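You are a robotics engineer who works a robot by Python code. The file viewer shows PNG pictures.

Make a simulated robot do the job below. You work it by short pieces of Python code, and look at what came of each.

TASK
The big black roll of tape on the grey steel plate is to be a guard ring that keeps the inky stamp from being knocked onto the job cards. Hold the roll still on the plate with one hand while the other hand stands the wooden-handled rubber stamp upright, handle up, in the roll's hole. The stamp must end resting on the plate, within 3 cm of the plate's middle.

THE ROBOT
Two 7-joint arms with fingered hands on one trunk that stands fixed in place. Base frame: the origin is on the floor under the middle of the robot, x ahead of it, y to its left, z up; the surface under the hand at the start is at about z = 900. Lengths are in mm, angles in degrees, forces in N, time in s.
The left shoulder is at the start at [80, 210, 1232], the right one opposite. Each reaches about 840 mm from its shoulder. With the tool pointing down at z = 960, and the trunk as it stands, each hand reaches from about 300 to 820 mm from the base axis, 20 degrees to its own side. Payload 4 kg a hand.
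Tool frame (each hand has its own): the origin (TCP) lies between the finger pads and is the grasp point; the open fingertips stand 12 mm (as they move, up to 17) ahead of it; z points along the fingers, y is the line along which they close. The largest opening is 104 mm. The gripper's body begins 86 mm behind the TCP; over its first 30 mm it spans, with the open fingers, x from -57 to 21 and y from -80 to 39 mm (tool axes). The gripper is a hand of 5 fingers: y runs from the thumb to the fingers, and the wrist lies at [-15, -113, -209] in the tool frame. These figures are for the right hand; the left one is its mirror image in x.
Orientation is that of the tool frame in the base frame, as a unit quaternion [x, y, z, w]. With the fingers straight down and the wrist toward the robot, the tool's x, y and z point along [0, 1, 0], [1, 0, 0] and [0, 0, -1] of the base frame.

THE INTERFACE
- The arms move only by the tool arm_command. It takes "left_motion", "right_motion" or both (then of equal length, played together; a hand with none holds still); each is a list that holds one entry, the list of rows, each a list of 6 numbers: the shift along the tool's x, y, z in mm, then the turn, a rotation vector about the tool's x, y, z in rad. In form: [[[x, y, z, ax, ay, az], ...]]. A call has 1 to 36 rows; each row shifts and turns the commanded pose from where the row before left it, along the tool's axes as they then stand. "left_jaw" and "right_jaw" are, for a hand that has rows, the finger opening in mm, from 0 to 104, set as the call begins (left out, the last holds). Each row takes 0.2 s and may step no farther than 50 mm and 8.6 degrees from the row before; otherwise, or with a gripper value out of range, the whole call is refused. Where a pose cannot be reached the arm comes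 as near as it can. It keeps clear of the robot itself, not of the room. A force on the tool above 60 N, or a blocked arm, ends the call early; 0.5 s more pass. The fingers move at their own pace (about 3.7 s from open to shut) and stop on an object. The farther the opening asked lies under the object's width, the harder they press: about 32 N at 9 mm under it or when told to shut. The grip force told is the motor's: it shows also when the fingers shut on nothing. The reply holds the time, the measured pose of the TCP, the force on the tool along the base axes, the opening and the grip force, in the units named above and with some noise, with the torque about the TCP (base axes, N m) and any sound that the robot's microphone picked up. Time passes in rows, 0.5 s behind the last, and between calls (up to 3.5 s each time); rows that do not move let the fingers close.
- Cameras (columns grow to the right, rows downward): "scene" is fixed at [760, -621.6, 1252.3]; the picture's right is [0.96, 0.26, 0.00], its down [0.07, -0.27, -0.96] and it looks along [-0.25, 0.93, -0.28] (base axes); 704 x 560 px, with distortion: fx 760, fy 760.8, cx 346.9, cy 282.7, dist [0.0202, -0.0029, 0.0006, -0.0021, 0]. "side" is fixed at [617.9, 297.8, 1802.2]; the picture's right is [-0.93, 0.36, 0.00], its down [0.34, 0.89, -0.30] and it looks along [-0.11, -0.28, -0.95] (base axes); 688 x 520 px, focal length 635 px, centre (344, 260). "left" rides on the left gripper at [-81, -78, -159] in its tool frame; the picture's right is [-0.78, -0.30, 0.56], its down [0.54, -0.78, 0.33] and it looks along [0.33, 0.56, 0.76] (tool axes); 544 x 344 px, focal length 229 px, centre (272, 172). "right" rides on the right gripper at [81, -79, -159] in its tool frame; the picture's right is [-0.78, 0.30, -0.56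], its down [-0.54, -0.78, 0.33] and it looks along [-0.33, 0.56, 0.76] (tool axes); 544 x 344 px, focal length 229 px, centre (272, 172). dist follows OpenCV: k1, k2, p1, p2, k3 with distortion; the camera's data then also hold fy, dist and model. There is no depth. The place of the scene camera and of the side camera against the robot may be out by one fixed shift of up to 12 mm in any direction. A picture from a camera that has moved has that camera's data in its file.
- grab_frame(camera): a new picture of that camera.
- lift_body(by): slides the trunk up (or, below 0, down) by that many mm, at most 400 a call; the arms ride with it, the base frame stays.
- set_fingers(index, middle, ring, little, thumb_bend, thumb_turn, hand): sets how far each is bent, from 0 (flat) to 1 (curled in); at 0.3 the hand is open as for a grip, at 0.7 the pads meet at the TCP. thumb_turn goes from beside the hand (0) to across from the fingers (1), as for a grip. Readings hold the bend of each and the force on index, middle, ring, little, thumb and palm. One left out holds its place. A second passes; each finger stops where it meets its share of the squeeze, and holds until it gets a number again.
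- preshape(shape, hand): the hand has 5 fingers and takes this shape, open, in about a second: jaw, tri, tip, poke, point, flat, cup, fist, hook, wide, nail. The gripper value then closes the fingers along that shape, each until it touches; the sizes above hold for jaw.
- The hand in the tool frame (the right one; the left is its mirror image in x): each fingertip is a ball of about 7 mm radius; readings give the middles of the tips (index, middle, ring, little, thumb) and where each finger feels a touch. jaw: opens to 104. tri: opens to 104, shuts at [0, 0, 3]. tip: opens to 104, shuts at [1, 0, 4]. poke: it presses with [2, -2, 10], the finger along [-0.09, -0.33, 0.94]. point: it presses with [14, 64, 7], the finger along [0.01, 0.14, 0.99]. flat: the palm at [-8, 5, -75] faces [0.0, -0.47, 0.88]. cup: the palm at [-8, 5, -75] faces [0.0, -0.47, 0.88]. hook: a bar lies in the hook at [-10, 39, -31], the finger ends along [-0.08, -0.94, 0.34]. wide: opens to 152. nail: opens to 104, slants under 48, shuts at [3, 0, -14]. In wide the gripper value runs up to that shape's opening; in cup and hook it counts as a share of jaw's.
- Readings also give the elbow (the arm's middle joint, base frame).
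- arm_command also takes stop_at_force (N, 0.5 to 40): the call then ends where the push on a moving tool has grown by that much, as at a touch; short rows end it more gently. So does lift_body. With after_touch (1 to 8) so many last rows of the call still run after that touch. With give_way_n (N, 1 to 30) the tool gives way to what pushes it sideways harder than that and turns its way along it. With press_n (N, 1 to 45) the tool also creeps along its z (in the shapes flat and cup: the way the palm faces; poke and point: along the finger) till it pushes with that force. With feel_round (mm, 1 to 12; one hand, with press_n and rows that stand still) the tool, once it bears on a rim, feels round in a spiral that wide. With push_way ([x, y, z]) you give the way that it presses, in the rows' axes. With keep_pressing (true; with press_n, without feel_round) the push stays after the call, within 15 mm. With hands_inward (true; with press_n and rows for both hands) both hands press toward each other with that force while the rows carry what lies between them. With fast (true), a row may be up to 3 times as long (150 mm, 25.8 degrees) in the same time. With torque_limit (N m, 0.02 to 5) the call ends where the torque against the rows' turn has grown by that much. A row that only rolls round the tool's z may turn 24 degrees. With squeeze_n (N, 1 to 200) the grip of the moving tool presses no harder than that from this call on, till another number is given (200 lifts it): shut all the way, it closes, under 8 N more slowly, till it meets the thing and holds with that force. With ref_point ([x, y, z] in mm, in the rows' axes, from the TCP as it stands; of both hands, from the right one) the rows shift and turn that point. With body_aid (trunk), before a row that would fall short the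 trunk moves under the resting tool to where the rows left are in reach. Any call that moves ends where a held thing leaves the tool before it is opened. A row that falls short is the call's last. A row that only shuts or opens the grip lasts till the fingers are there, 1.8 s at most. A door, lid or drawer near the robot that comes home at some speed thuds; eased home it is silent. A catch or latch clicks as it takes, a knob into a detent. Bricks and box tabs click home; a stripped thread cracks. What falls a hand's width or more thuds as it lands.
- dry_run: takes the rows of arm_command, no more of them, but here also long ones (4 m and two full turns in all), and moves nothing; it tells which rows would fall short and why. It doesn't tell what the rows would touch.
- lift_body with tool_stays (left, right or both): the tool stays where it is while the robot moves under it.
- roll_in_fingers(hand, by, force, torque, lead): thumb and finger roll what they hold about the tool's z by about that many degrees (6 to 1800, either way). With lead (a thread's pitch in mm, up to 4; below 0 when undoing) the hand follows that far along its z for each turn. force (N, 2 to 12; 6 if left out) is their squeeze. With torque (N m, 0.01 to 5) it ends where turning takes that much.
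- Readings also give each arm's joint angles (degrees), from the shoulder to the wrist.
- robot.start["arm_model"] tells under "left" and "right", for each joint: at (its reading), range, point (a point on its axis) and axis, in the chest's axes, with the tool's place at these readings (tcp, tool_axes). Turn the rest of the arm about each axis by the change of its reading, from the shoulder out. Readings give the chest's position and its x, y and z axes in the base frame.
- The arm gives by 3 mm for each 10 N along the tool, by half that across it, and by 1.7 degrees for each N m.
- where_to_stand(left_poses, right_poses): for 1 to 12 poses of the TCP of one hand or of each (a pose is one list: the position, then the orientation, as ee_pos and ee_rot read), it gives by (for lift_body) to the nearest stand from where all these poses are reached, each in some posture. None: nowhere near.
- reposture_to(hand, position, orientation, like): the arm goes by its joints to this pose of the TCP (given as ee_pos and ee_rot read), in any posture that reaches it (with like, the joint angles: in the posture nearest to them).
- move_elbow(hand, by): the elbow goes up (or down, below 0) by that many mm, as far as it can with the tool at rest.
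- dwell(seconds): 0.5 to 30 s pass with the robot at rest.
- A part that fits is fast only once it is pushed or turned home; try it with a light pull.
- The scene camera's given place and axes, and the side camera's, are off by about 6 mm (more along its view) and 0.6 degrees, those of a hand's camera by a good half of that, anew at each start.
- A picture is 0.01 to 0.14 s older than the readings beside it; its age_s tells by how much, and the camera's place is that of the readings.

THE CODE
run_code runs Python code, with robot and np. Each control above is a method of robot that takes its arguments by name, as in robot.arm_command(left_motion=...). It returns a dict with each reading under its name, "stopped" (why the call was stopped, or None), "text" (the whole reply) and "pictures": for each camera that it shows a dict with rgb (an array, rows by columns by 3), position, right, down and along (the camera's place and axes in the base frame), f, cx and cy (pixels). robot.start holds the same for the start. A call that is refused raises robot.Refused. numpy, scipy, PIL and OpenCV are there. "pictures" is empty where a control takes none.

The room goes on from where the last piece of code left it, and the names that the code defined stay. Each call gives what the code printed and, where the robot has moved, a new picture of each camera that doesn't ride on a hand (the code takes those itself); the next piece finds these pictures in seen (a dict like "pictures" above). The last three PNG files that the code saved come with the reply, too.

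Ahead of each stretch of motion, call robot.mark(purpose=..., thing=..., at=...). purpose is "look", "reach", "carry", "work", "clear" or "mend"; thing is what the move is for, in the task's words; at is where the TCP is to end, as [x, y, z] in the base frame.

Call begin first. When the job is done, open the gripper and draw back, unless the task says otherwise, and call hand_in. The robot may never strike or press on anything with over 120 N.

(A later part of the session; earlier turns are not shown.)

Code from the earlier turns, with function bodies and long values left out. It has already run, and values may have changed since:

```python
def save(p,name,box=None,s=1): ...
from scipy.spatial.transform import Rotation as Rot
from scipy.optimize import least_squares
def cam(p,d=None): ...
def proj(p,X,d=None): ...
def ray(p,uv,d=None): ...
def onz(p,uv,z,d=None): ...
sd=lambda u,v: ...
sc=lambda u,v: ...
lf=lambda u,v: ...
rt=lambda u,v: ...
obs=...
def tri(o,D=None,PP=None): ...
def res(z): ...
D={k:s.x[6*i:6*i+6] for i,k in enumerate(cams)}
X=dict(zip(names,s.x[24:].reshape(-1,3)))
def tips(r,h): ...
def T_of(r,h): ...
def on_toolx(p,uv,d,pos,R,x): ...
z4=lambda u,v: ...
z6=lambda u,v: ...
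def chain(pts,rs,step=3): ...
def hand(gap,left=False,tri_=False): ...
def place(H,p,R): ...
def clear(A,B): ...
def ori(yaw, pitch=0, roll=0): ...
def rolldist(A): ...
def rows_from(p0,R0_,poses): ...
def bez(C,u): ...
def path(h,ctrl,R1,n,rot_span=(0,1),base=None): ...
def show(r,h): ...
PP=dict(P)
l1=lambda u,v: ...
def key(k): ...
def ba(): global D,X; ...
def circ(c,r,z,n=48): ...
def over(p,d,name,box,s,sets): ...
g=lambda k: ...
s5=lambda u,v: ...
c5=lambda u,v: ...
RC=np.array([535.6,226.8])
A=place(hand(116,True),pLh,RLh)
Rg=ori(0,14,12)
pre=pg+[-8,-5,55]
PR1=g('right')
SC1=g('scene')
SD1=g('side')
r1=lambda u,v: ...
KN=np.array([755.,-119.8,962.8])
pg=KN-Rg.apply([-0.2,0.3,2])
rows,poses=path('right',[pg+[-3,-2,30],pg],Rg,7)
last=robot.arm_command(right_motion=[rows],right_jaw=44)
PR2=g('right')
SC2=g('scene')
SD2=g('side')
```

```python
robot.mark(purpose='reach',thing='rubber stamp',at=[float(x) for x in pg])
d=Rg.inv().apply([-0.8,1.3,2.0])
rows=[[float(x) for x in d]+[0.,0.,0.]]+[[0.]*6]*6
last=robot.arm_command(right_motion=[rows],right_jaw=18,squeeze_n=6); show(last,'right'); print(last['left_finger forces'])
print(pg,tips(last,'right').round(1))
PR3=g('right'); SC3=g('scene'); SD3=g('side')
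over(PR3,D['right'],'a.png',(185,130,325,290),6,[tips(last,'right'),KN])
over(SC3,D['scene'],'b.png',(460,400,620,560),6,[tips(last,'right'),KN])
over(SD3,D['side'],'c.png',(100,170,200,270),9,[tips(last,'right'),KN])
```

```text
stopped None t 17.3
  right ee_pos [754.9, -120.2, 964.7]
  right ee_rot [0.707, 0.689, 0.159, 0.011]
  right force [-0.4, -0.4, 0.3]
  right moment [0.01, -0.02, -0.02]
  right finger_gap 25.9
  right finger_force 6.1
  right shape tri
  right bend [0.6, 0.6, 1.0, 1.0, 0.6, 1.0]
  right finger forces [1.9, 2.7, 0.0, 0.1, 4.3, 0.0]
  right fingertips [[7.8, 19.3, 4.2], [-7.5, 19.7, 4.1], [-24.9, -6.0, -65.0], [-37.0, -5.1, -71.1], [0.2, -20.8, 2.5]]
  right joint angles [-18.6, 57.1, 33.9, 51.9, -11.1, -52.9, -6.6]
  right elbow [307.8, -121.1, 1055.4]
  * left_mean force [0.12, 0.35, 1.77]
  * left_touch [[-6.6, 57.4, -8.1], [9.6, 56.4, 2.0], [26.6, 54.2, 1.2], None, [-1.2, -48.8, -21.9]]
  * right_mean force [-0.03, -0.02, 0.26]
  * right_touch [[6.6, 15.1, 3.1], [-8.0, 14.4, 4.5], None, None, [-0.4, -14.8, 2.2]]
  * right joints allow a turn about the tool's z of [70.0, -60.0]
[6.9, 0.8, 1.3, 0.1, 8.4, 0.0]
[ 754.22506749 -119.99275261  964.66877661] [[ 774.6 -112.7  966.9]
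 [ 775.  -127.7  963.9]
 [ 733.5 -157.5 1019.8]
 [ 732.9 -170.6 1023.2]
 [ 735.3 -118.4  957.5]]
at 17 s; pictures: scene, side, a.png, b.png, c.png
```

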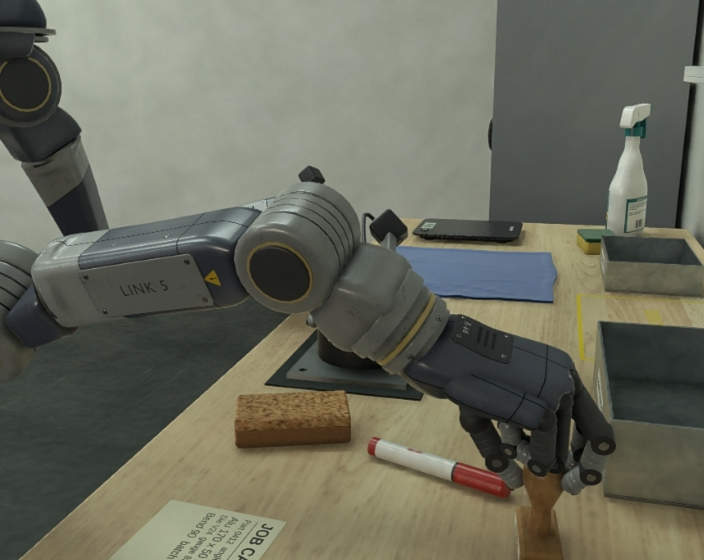

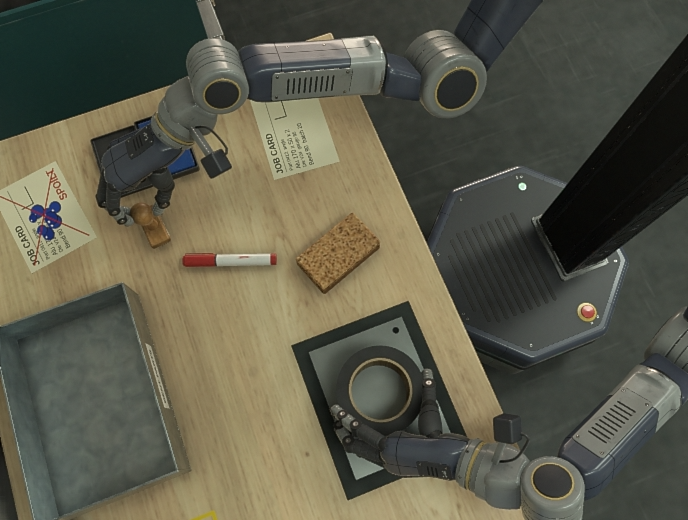

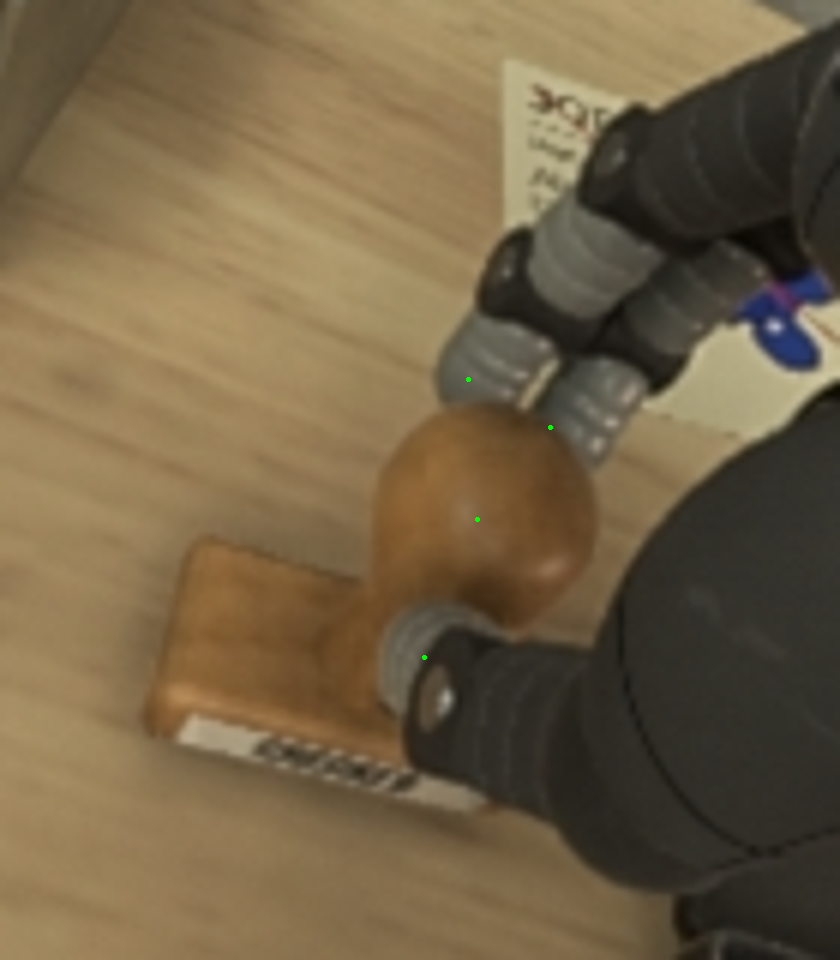

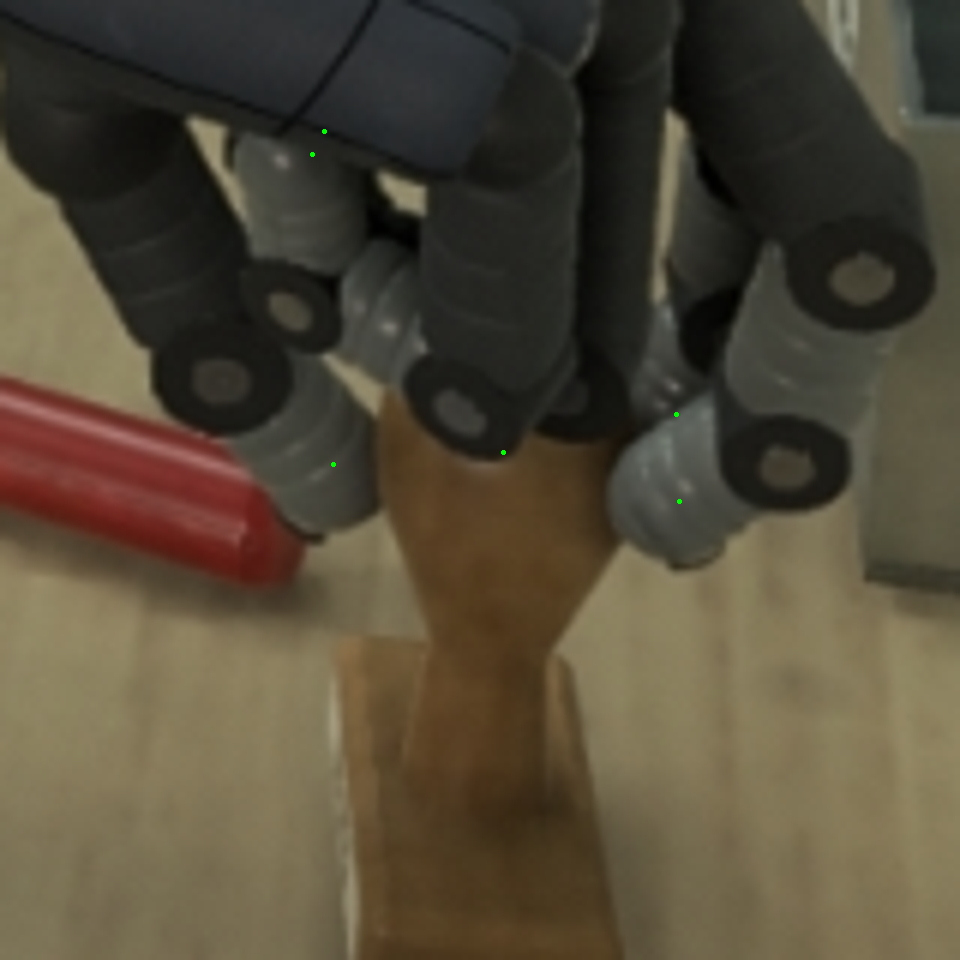

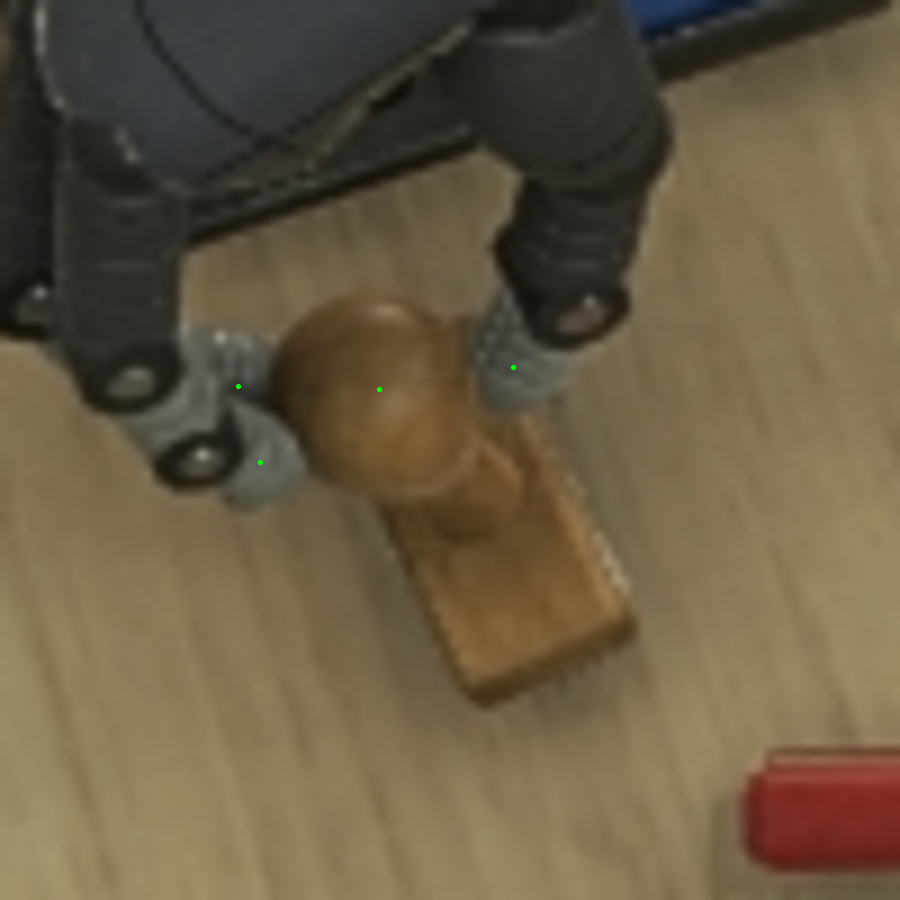

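```python
pRh,RRh=T_of(last,'right')
c6=lambda u,v:(u/6+460,v/6+400)
mp=on_toolx(SC3,c6(862,277),D['scene'],pRh,RRh,-18); md=on_toolx(SC3,c6(787,466),D['scene'],pRh,RRh,-16); ti=on_toolx(SC3,c6(220,378),D['scene'],pRh,RRh,-9)
Q={'side':SD3,'right':PR3}
s9=lambda u,v:('side',(u/9+100,v/9+170)); r6=lambda u,v:('right',(u/6+185,v/6+130))
ip=RRh.inv().apply(tri([s9(129,380),r6(612,160)],D,Q)-pRh); idp=RRh.inv().apply(tri([s9(199,460),r6(503,272)],D,Q)-pRh)
print(mp,md,ti,ip,idp)
def rhand(o):
    H=hand(40,False,True)
    H['thumb']=chain([(0,-28,-90),(0,-34-.4*o,-49),(0,ti[1]-.75*o,ti[2]),(0,-21-o,2.5)],[15,11,9,7.5])
    H['index']=chain([(10,27,-79),(8,ip[1]+.6*o,ip[2]),(8,idp[1]+.9*o,idp[2]),(8,19.5+o,4)],[10,9.5,8.5,7.5])
    H['middle']=chain([(-9,33,-82),(-9,mp[1]+.6*o,mp[2]),(-8,md[1]+.9*o,md[2]),(-8,19.5+o,4)],[10,9.5,8.5,7.5])
    H['ring']=chain([(-28,28,-82),(-27,20,-36),(-26,-6,-42)],[10,9.5,8.5])
    H['little']=chain([(-45,16,-82),(-42,8,-44),(-38,-8,-50)],[10,9.5,8.5])
    return H
for a in (10,15,20,25,30,40,50):
    Rr=ori(a,14,12); pr=np.r_[RC,971.5]
    B=place(rhand(7),pr,Rr)
    print('    ',a,[(float(c[0]),c[1],c[2]) for c in clear(A,B)],clear({'c':A['cam']},{'c':B['cam']})[0][0],{k:float(v) for k,v in rolldist(B).items()})
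Rp=ori(20,14,12)
hov=np.r_[RC,1042.]
rows,poses=path('right',[pRh+[0,0,110],pRh+[-10,15,125],hov+[25,-50,45],hov],Rp,22,rot_span=(0.12,0.95))
print(np.array([p for p,_ in poses]).round(0))
rows2=rows+rows_from(hov,Rp,[(np.r_[RC,1005],Rp),(np.r_[RC,970],Rp)])
print(robot.dry_run(right_motion=[rows2])['text'])
```

```text
[-18.          45.97417394 -34.87305969] [-16.          33.59797748  -7.55638692] [ -9.         -29.04507812 -19.19214368] [ 17.45432956  35.35140722 -34.77446647] [ 15.4495466   28.27183103 -10.1085145 ]
     10 [(10.5, 'index', 'index'), (16.5, 'index', 'middle')] 30.7 {'thumb': 6.7, 'index': 16.5, 'middle': 13.4, 'palm': 80.3, 'ring': 41.3, 'little': 42.9}
     15 [(10.0, 'index', 'index'), (14.4, 'index', 'middle')] 41.5 {'thumb': 6.7, 'index': 16.5, 'middle': 13.4, 'palm': 80.3, 'ring': 41.3, 'little': 42.9}
     20 [(9.5, 'index', 'index'), (12.4, 'index', 'middle')] 52.3 {'thumb': 6.7, 'index': 16.5, 'middle': 13.4, 'palm': 80.3, 'ring': 41.3, 'little': 42.9}
     25 [(9.2, 'index', 'index'), (10.5, 'index', 'middle')] 62.9 {'thumb': 6.7, 'index': 16.5, 'middle': 13.4, 'palm': 80.3, 'ring': 41.3, 'little': 42.9}
     30 [(8.6, 'index', 'middle'), (8.9, 'index', 'index')] 73.2 {'thumb': 6.7, 'index': 16.5, 'middle': 13.4, 'palm': 80.3, 'ring': 41.3, 'little': 42.9}
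     40 [(5.3, 'index', 'middle'), (8.9, 'index', 'index')] 93.1 {'thumb': 6.7, 'index': 16.5, 'middle': 13.4, 'palm': 80.3, 'ring': 41.3, 'little': 42.9}
     50 [(2.4, 'index', 'middle'), (9.5, 'index', 'index')] 112.1 {'thumb': 6.7, 'index': 16.5, 'middle': 13.4, 'palm': 80.3, 'ring': 41.3, 'little': 42.9}
[[ 755. -120.  968.]
 [ 755. -120.  976.]
 [ 755. -120.  989.]
 [ 753. -118. 1007.]
 [ 750. -112. 1027.]
 [ 741.  -99. 1046.]
 [ 728.  -79. 1060.]
 [ 713.  -56. 1068.]
 [ 696.  -30. 1073.]
 [ 678.   -3. 1076.]
 [ 661.   25. 1077.]
 [ 643.   53. 1077.]
 [ 625.   80. 1076.]
 [ 609.  107. 1074.]
 [ 593.  131. 1071.]
 [ 579.  155. 1067.]
 [ 566.  175. 1063.]
 [ 555.  193. 1058.]
 [ 546.  208. 1053.]
 [ 540.  218. 1048.]
 [ 537.  225. 1044.]
 [ 536.  227. 1042.]]
every row is in reach
right fingertips at the last pose, as now bent (base frame): [[553.0, 241.0, 971.0], [558.0, 226.0, 968.0], [528.0, 185.0, 1023.0], [532.0, 172.0, 1027.0], [518.0, 222.0, 961.0]]
at 17 s; pictures: scene, side
```

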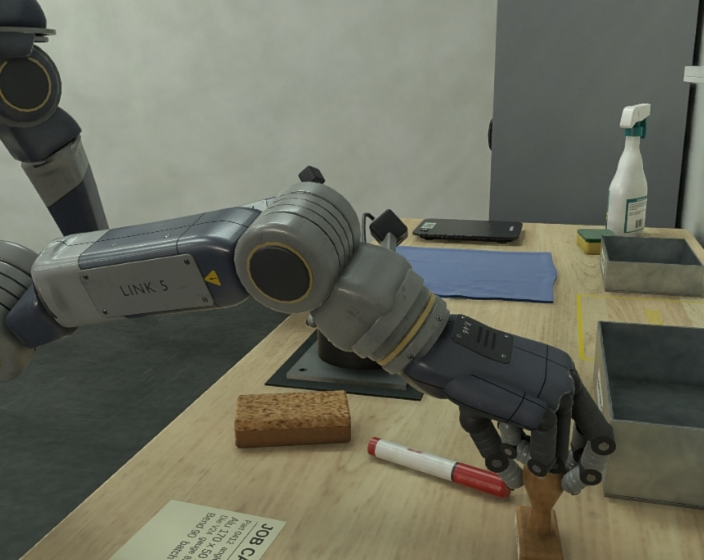

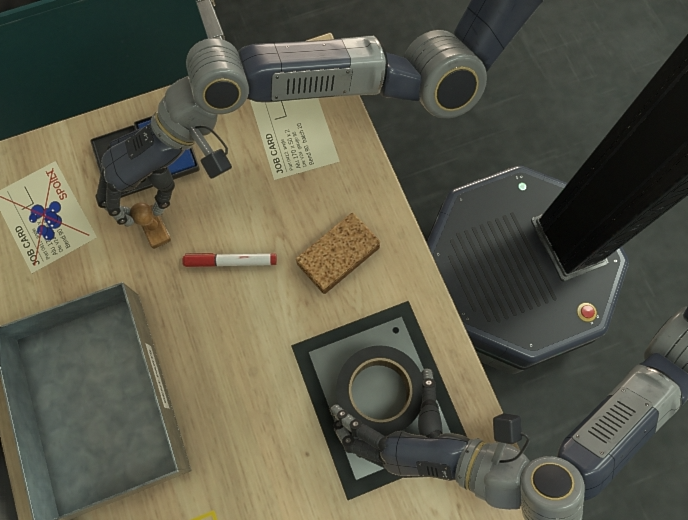

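```python
robot.mark(purpose='carry',thing='rubber stamp',at=[float(RC[0]),float(RC[1]),971.])
last=robot.arm_command(right_motion=[rows]); show(last,'right'); print(last['left_finger forces'],last['left_ee_pos'],last['left_force'])
PR4=g('right'); SC4=g('scene'); SD4=g('side'); PL4=g('left')
sets=[circ(RC,38,955.3)]
over(PR4,D['right'],'a.png',(160,130,330,330),5,sets+[tips(last,'right')])
over(SC4,D['scene'],'b.png',(280,190,460,380),5,sets+[tips(last,'right')])
over(PL4,D['left'],'c.png',(220,60,460,300),4,sets+[tips(last,'right')])
```

```text
stopped None t 22.2
  right ee_pos [534.9, 226.9, 1040.5]
  right ee_rot [0.577, 0.802, 0.157, -0.011]
  right force [0.3, -0.1, -0.9]
  right moment [-0.04, -0.05, 0.04]
  right finger_gap 25.7
  right finger_force 5.4
  right shape tri
  right bend [0.6, 0.61, 1.0, 1.0, 0.61, 1.0]
  right finger forces [1.3, 2.6, 0.0, 0.0, 4.4, 0.1]
  right fingertips [[8.9, 20.2, 4.4], [-10.2, 20.0, 3.1], [-24.5, -4.1, -66.4], [-37.0, -5.1, -71.1], [0.2, -20.8, 2.5]]
  right joint angles [-59.0, 53.0, 21.8, 72.2, -24.9, -69.5, 19.5]
  right elbow [194.8, -9.4, 1037.4]
  * left_touch [[-6.8, 56.8, -8.4], [10.0, 56.1, 2.5], [27.4, 54.0, 1.2], None, [-0.9, -49.3, -22.3]]
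  * right_touch [[6.9, 15.1, 3.6], [-7.3, 15.4, 4.8], None, None, [0.4, -14.2, 3.0]]
  * right joints allow a turn about the tool's z of [80.0, -110.0]
[7.5, 0.8, 1.6, 0.0, 8.7, 0.1] [534.3, 231.3, 944.5] [1.8, 0.5, 2.1]
at 22 s; pictures: scene, side, a.png, b.png, c.png
```

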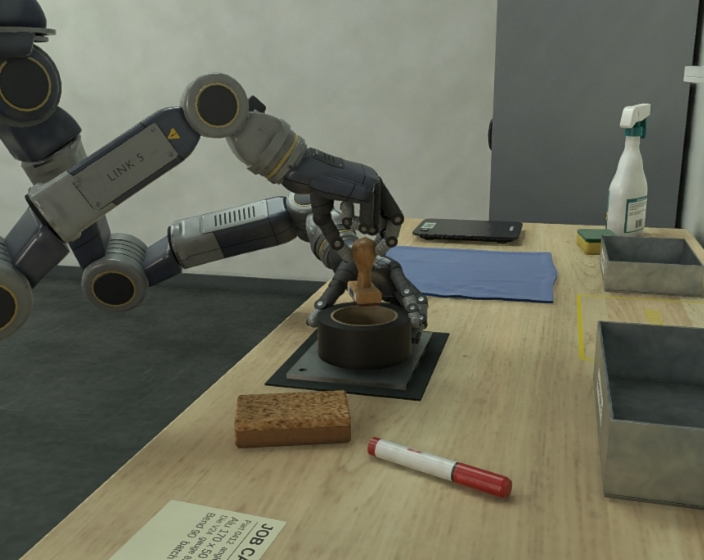

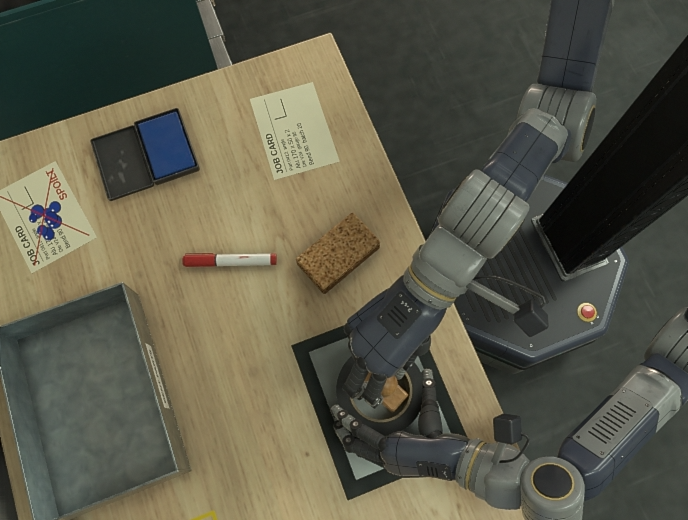

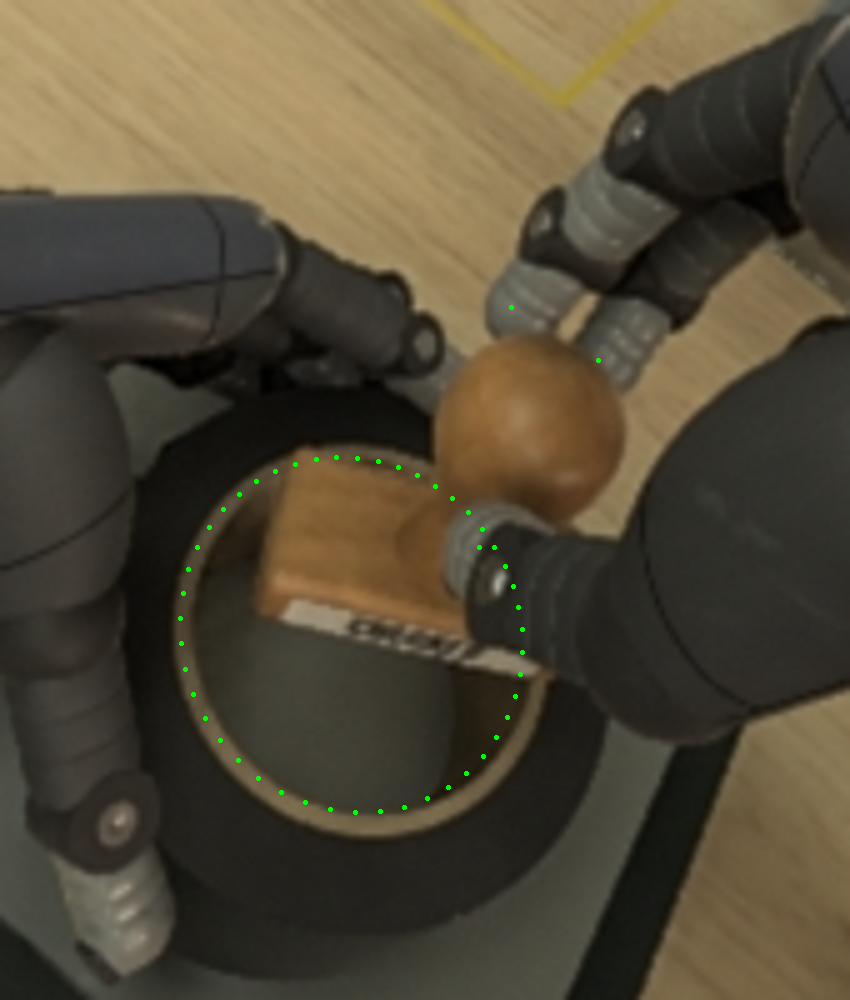

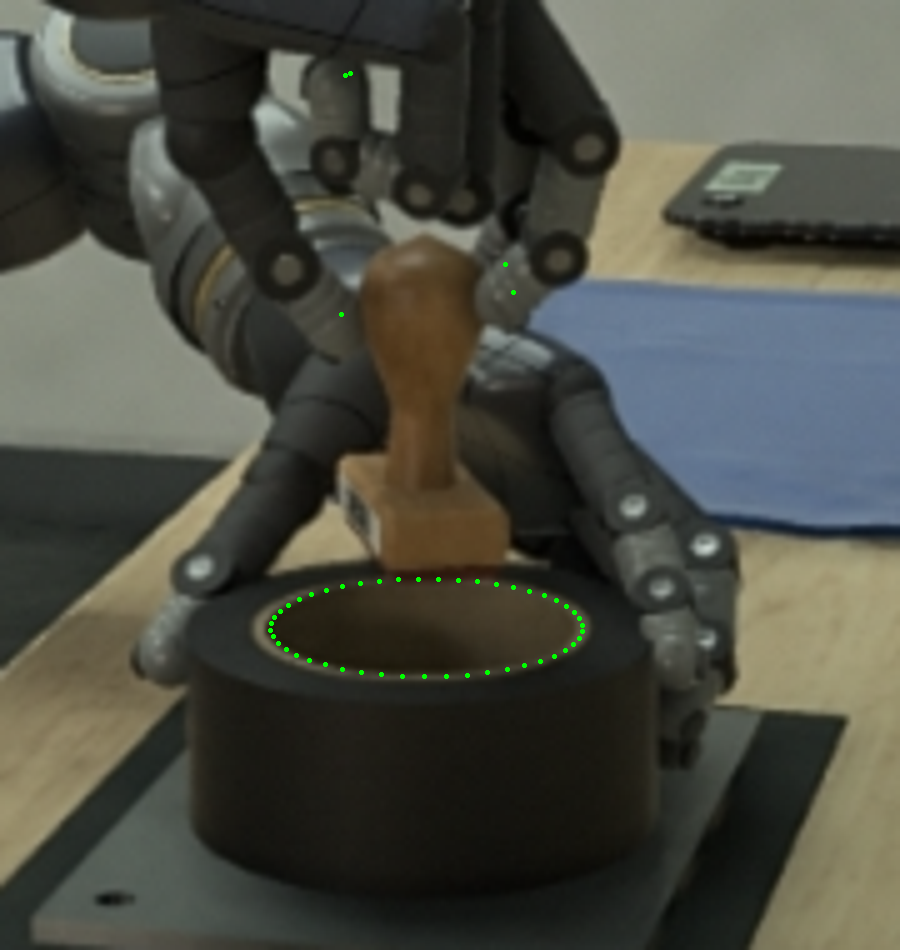

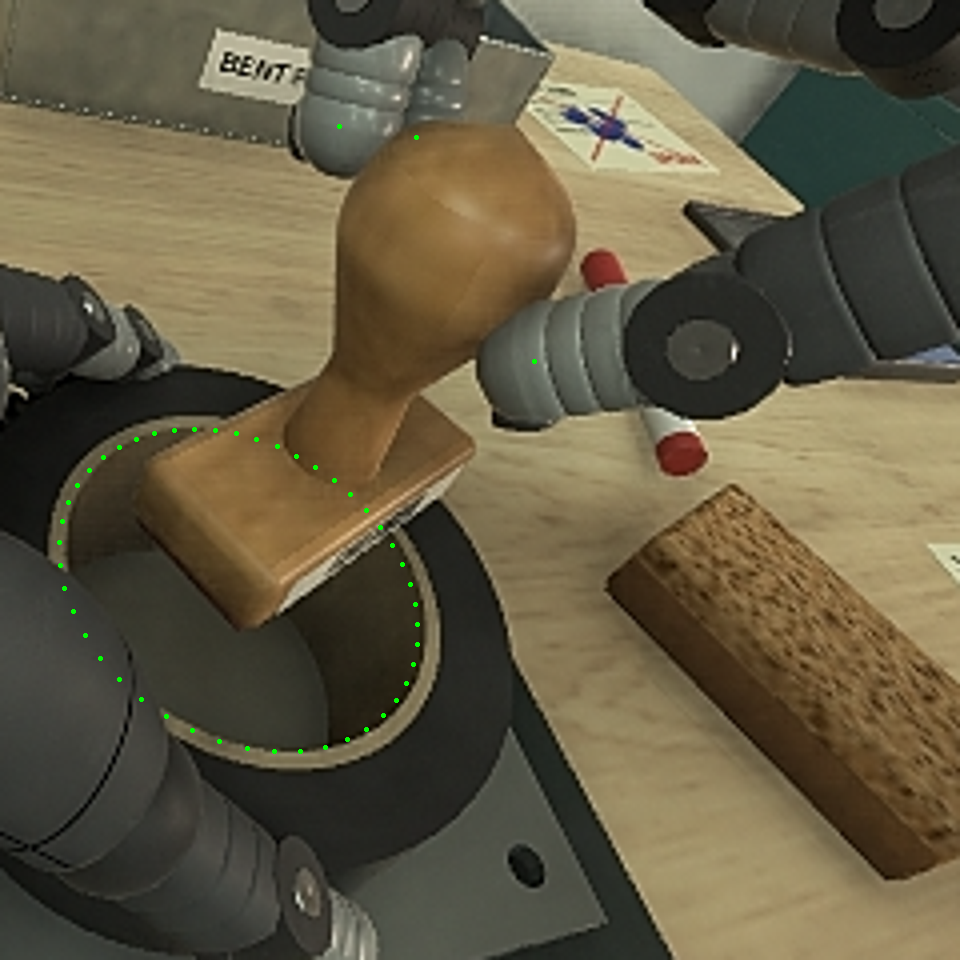

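```python
Q={'left':PL4,'right':PR4,'scene':SC4,'side':SD4}
l4=lambda u,v:('left',(u/4+220,v/4+60)); r5=lambda u,v:('right',(u/5+160,v/5+130)); c5b=lambda u,v:('scene',(u/5+280,v/5+190))
M={'c1':([-13.5,29.5,0],[l4(282,586),r5(262,575),c5b(341,459)]),
'c2':([13.5,29.5,0],[l4(147,464),r5(300,447)]),
'c3':([-13.5,-29.5,0],[l4(476,443),c5b(381,514)]),
'c4':([13.5,-29.5,0],[c5b(508,512)]),
'kn':([0,0,46.5],[l4(456,232),r5(530,430),c5b(421,298)])}
def rs(z):
    R=Rot.from_rotvec(z[3:]); return np.concatenate([proj(Q[k],z[:3]+R.apply(m),D[k])[0]-uv for m,o in M.values() for k,uv in o])
s=least_squares(rs,[535,227,992,0,0,.47]); Rs=Rot.from_rotvec(s.x[3:]); ps=s.x[:3]
print(ps.round(1),Rs.as_euler('zyx',degrees=True).round(1),'axis',Rs.apply([0,0,1]).round(3),s.fun.round(1))
foot=ps+Rs.apply([0,0,-16]); print('foot',foot.round(1))
# hole centre per camera (outer edge of the card core)
def fitc(k,pts,z=955.5):
    q=np.array([onz(Q[k],uv,z,D[k])[:2] for _,uv in pts]); f=least_squares(lambda a:np.linalg.norm(q-a[:2],axis=1)-a[2],[535,227,40]); return f.x.round(1)
print(fitc('left',[l4(49,540),l4(100,440),l4(190,415),l4(440,630),l4(400,735),l4(290,769),l4(200,745),l4(415,545)]))
print(fitc('right',[r5(175,620),r5(220,500),r5(350,445),r5(230,765),r5(370,837),r5(480,800),r5(543,700)]))
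print(fitc('scene',[c5b(253,628),c5b(591,628),c5b(422,575),c5b(422,680)]))
box=np.array([ps+Rs.apply([a,b,0]) for a in(-13.5,13.5) for b in(-29.5,29.5)])
over(SD4,D['side'],'a.png',(330,340,440,450),8,[circ(RC,38,955.5),box])
```

```text
[534.9 225.6 992.1] [26.   1.2 -1.9] axis [0.021 0.033 0.999] [-2.2 -0.4  0.3  1.2  0.7 -1.2  2.4 -0.2 -1.   1.2 -0.1  0.8  2.1  0.1
 -0.7 -0.1  0.4  0.  -0.8 -0.   1.3 -1.2]
foot [534.5 225.1 976.2]
[536.2 224.9  41.9]
[537.1 224.5  41.9]
[534.5 226.5  41. ]
at 22 s; pictures: a.png
```

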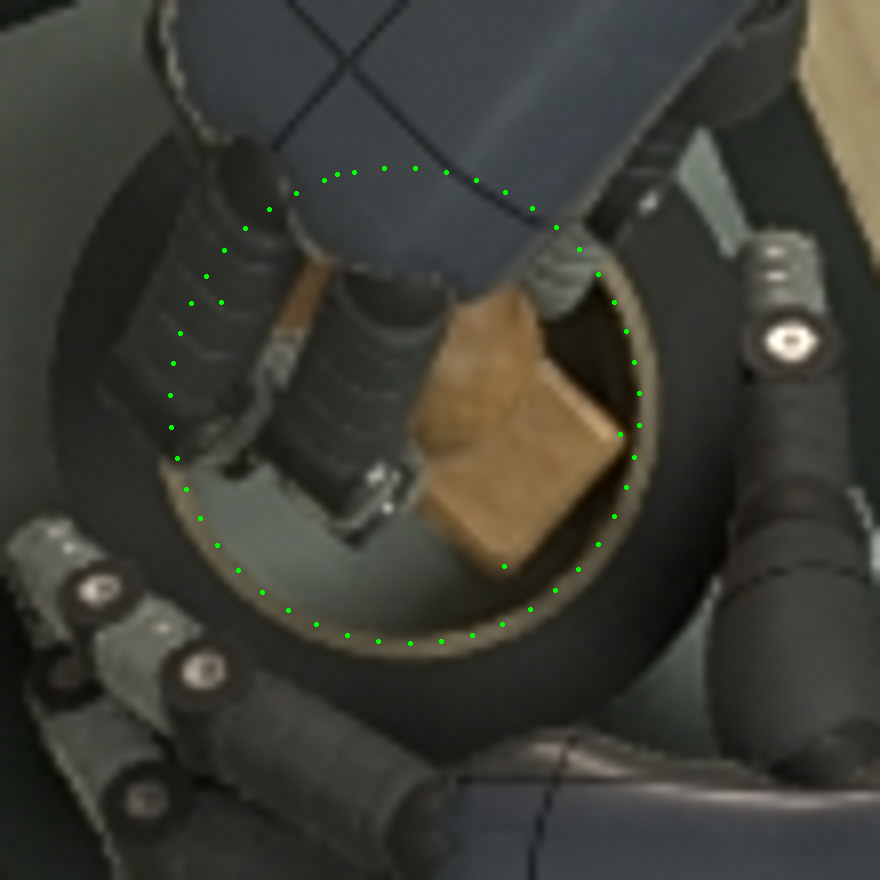

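```python
p0,Ra=T_of(last,'right')
ax=Rs.apply([0,0,1]); corr=np.cross(ax,[0,0,1])*0.9
shift=np.array([535.5,225.7])-foot[:2]
dz=np.cumsum([3,4]+[5]*10+[4,3,2]+[1]*7)
poses=[]
for i,z in enumerate(dz):
    w=min(1,(i+1)/4); Rc=Rot.from_rotvec(corr*w)
    poses.append((foot+Rc.apply(p0-foot)+np.r_[shift*w,-z],Rc*Ra))
print(poses[-1][0])
robot.mark(purpose='carry',thing='rubber stamp',at=[float(poses[-1][0][0]),float(poses[-1][0][1]),971.])
last=robot.arm_command(right_motion=[rows_from(p0,Ra,poses)],stop_at_force=2.5); show(last,'right'); print(last['left_finger forces'],last['left_ee_pos'],last['left_force'])
PR5=g('right'); SC5=g('scene'); SD5=g('side'); PL5=g('left')
save(PR5,'a.png',(140,100,340,330),4)
save(SC5,'b.png',(280,210,460,390),5)
save(PL5,'c.png',(200,80,420,300),4)
```

```text
[534.68543468 225.63332844 967.52209987]
stopped stopped in row 20 (right hand): the force on the tool changed by as much as was asked; the commanded pose now lies on the row's line, as far along as the tool got t 26.8
  right ee_pos [535.5, 226.7, 973.3]
  right ee_rot [0.576, 0.799, 0.173, -0.014]
  right force [-0.7, -0.5, 1.2]
  right moment [-0.02, 0.0, -0.01]
  right finger_gap 27.0
  right finger_force 6.3
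  right shape tri
  right bend [0.6, 0.61, 1.0, 1.0, 0.6, 1.0]
  right finger forces [2.3, 2.0, 0.1, 0.0, 4.1, 0.0]
  right fingertips [[7.3, 20.1, 4.1], [-10.2, 20.0, 3.1], [-24.5, -4.1, -66.4], [-37.0, -5.1, -71.1], [0.2, -20.8, 2.5]]
  right joint angles [-59.2, 44.4, 22.5, 71.1, -22.7, -58.9, 22.7]
  right elbow [175.7, -38.4, 1004.3]
  * left_touch [[-6.6, 57.0, -8.5], [10.6, 56.3, 3.0], [26.8, 53.5, 1.0], None, [-0.9, -48.8, -22.3]]
  * right_touch [[7.5, 14.8, 3.2], [-7.5, 15.0, 3.2], None, None, [-0.1, -13.9, 2.5]]
  * right joints allow a turn about the tool's z of [90.0, -110.0]
  * stopped in row 20 (right hand) the force on the tool changed by as much as was asked; the commanded pose now lies on the row's line, as far along as the tool got
[6.9, 0.5, 1.7, 0.0, 9.2, 0.0] [534.4, 231.1, 944.6] [0.0, 0.8, -0.2]
at 27 s; pictures: scene, side, a.png, b.png, c.png
```

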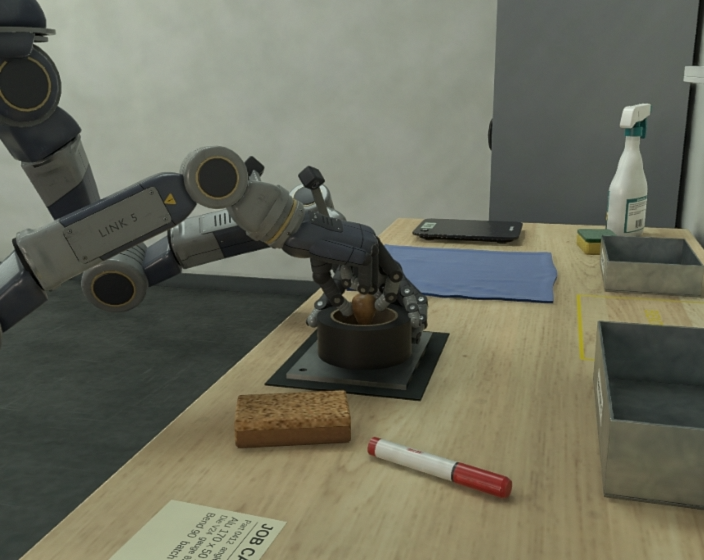

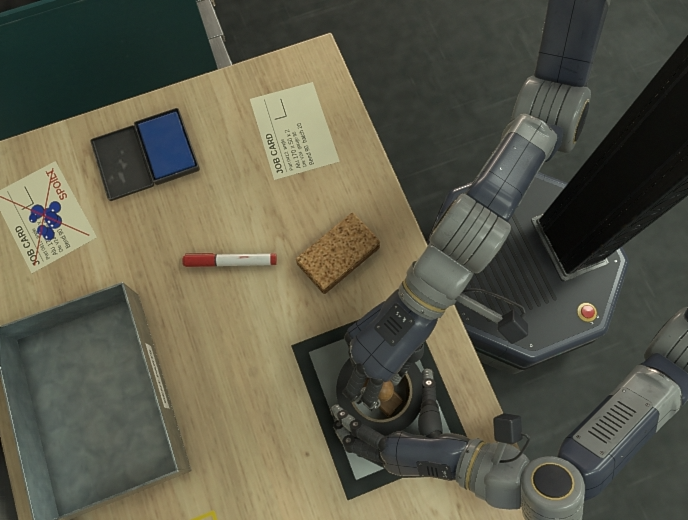

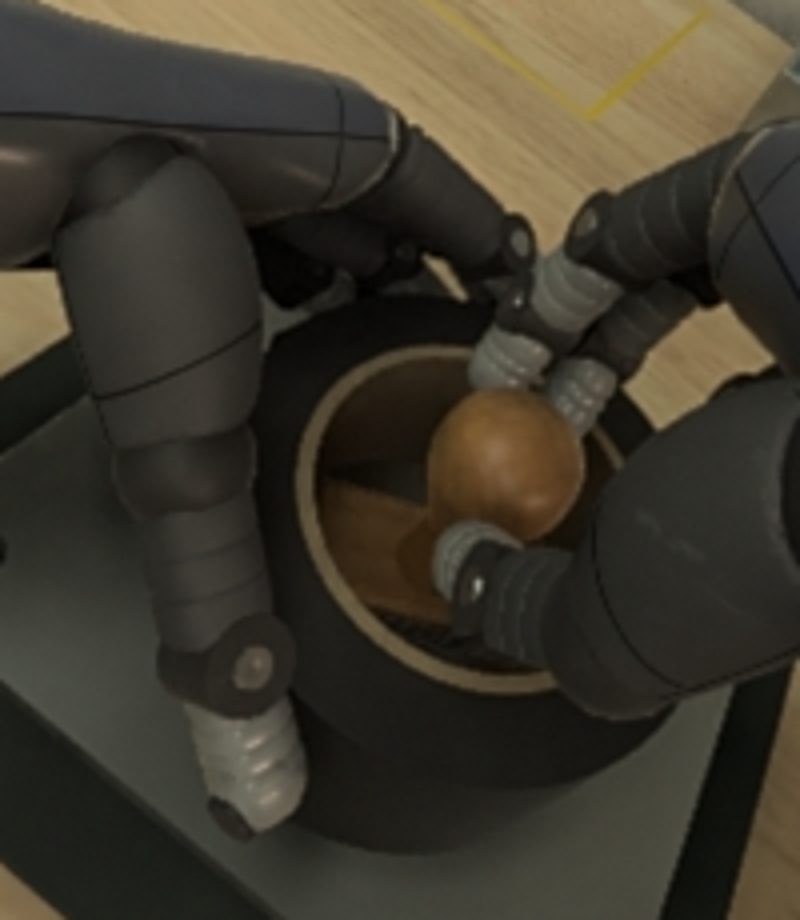

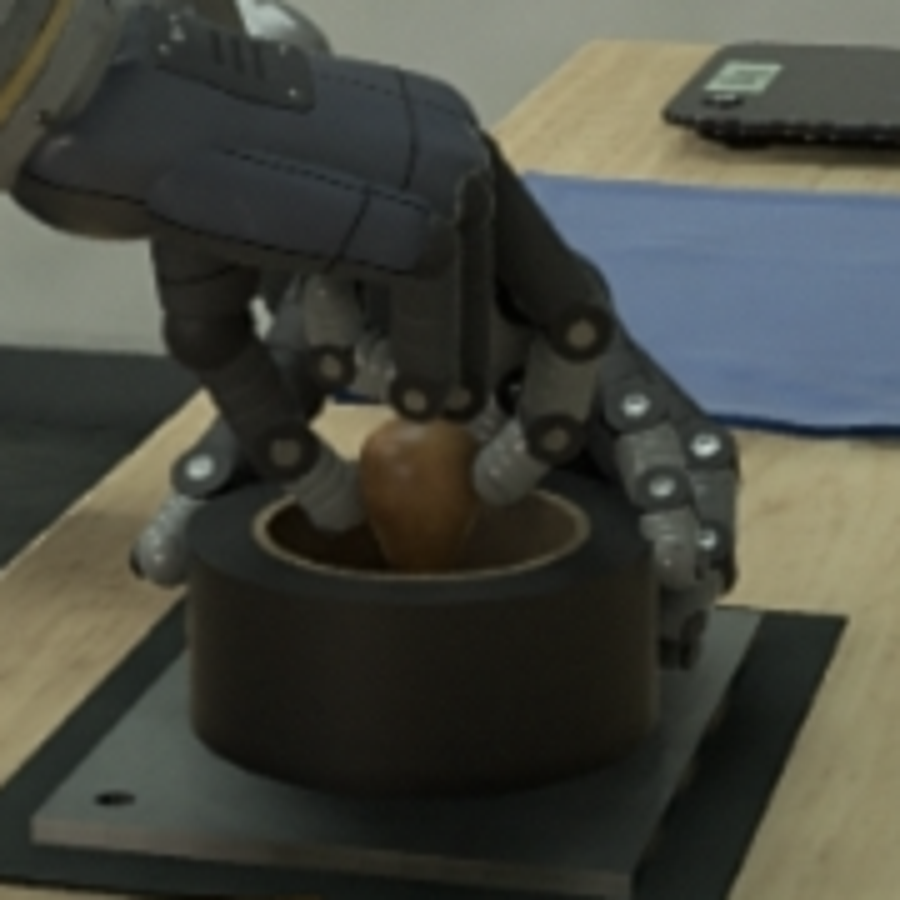

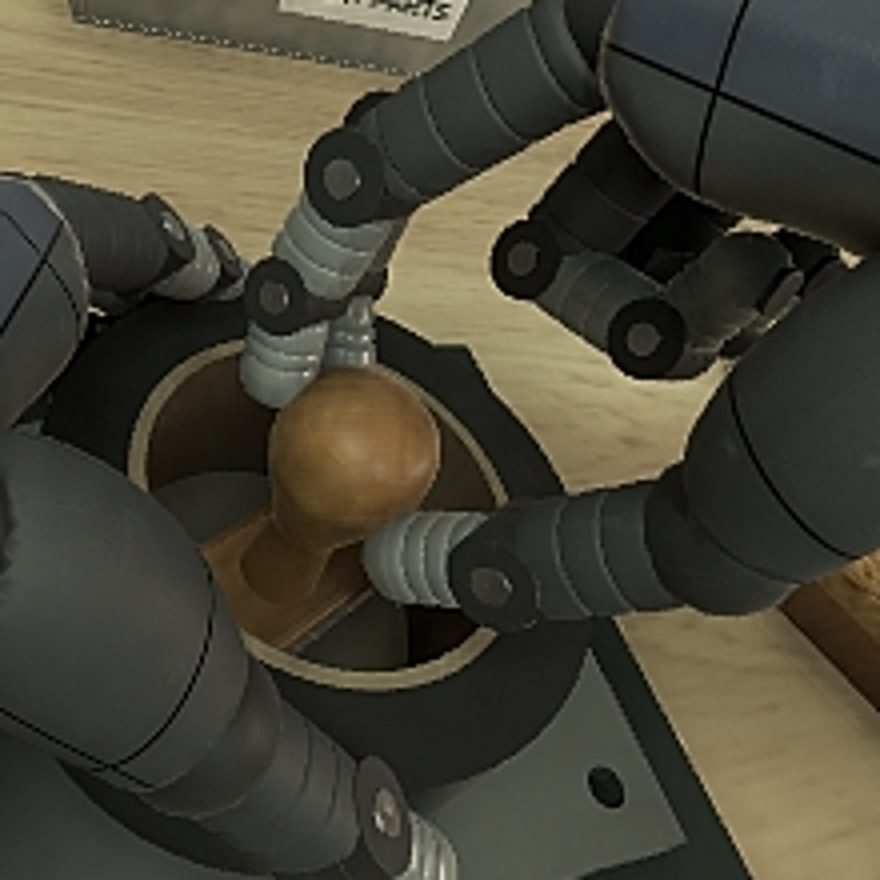

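```python
p0,Ra=T_of(last,'right')
end=np.array([535.,20.,1090.])
robot.mark(purpose='clear',thing='rubber stamp',at=[float(x) for x in end])
last=robot.arm_command(right_motion=[[[0.]*6]*3],right_jaw=44); show(last,'right'); print(last['left_finger forces'],last['left_force'])
if last['right_finger_gap']>40 and max(last['right_finger forces'])<0.5:
    p0,Ra=T_of(last,'right'); up=-Ra.apply([0,0,1])
    rows,poses=path('right',[p0+up*70,p0+up*110+[0,-20,10],end],ori(10,14,8),14,rot_span=(0.25,1))
    print(np.array([p for p,_ in poses]).round(0))
    last=robot.arm_command(right_motion=[rows]); show(last,'right'); print(last['left_finger forces'],last['left_force'])
SC6=g('scene'); SD6=g('side'); PL6=g('left')
save(SD6,'a.png',(310,330,490,510),5)
save(SC6,'b.png',(280,210,460,390),5)
save(PL6,'c.png',(200,80,420,300),4)
```

```text
stopped None t 28.7
  right ee_pos [535.7, 226.7, 973.1]
  right ee_rot [0.576, 0.799, 0.173, -0.014]
  right force [0.5, 0.1, -0.6]
  right moment [-0.02, -0.02, -0.04]
  right finger_gap 44.3
  right finger_force 0.0
  right shape tri
  right bend [0.53, 0.53, 0.95, 0.96, 0.53, 1.0]
  right finger forces [0.0, 0.1, 0.0, 0.1, 0.0, 0.1]
  right fingertips [[8.8, 28.2, 4.7], [-9.0, 29.3, 3.8], [-25.2, -6.7, -55.2], [-37.2, -8.1, -61.9], [0.5, -30.5, 2.2]]
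  right joint angles [-59.2, 44.4, 22.5, 71.1, -22.7, -58.8, 22.8]
  right elbow [175.7, -38.4, 1004.3]
  * left_mean force [-0.45, 0.32, -0.08]
  * left_touch [[-7.5, 57.1, -7.4], [9.6, 56.4, 3.0], [27.2, 53.7, 2.4], None, [-1.0, -50.0, -22.2]]
  * right_mean force [-0.2, 0.1, 0.34]
  * right joints allow a turn about the tool's z of [90.0, -110.0]
[6.7, 1.1, 1.2, 0.0, 9.5, 0.0] [0.0, 0.3, -0.2]
[[ 535.  226.  977.]
 [ 533.  222.  987.]
 [ 531.  216. 1002.]
 [ 528.  207. 1020.]
 [ 525.  192. 1039.]
 [ 524.  172. 1056.]
 [ 524.  147. 1069.]
 [ 525.  121. 1078.]
 [ 527.   95. 1083.]
 [ 529.   71. 1087.]
 [ 531.   51. 1089.]
 [ 533.   34. 1090.]
 [ 535.   24. 1090.]
 [ 535.   20. 1090.]]
stopped None t 31.9
  right ee_pos [535.8, 19.9, 1089.7]
  right ee_rot [0.644, 0.752, 0.14, 0.024]
  right force [0.4, -0.3, -0.9]
  right moment [0.0, -0.02, -0.02]
  right finger_gap 44.3
  right finger_force 0.0
  right shape tri
  right bend [0.53, 0.53, 0.95, 0.96, 0.53, 1.0]
  right finger forces [0.1, 0.0, 0.1, 0.0, 0.0, 0.0]
  right fingertips [[8.8, 28.2, 4.7], [-9.0, 29.3, 3.8], [-25.2, -6.7, -55.2], [-35.7, -8.1, -62.3], [0.5, -30.5, 2.2]]
  right joint angles [-48.1, 46.7, 25.7, 102.9, -21.5, -91.3, 3.1]
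  right elbow [211.1, -48.9, 1011.0]
  * left_touch [[-7.1, 56.6, -8.2], [9.9, 55.7, 3.4], [27.4, 53.5, 2.4], None, [-2.0, -49.1, -22.2]]
  * right joints allow a turn about the tool's z of [150.0, -210.0]
[6.8, 1.1, 1.4, 0.0, 9.2, 0.0] [0.3, -0.1, 0.7]
at 32 s; pictures: scene, side, a.png, b.png, c.png
```

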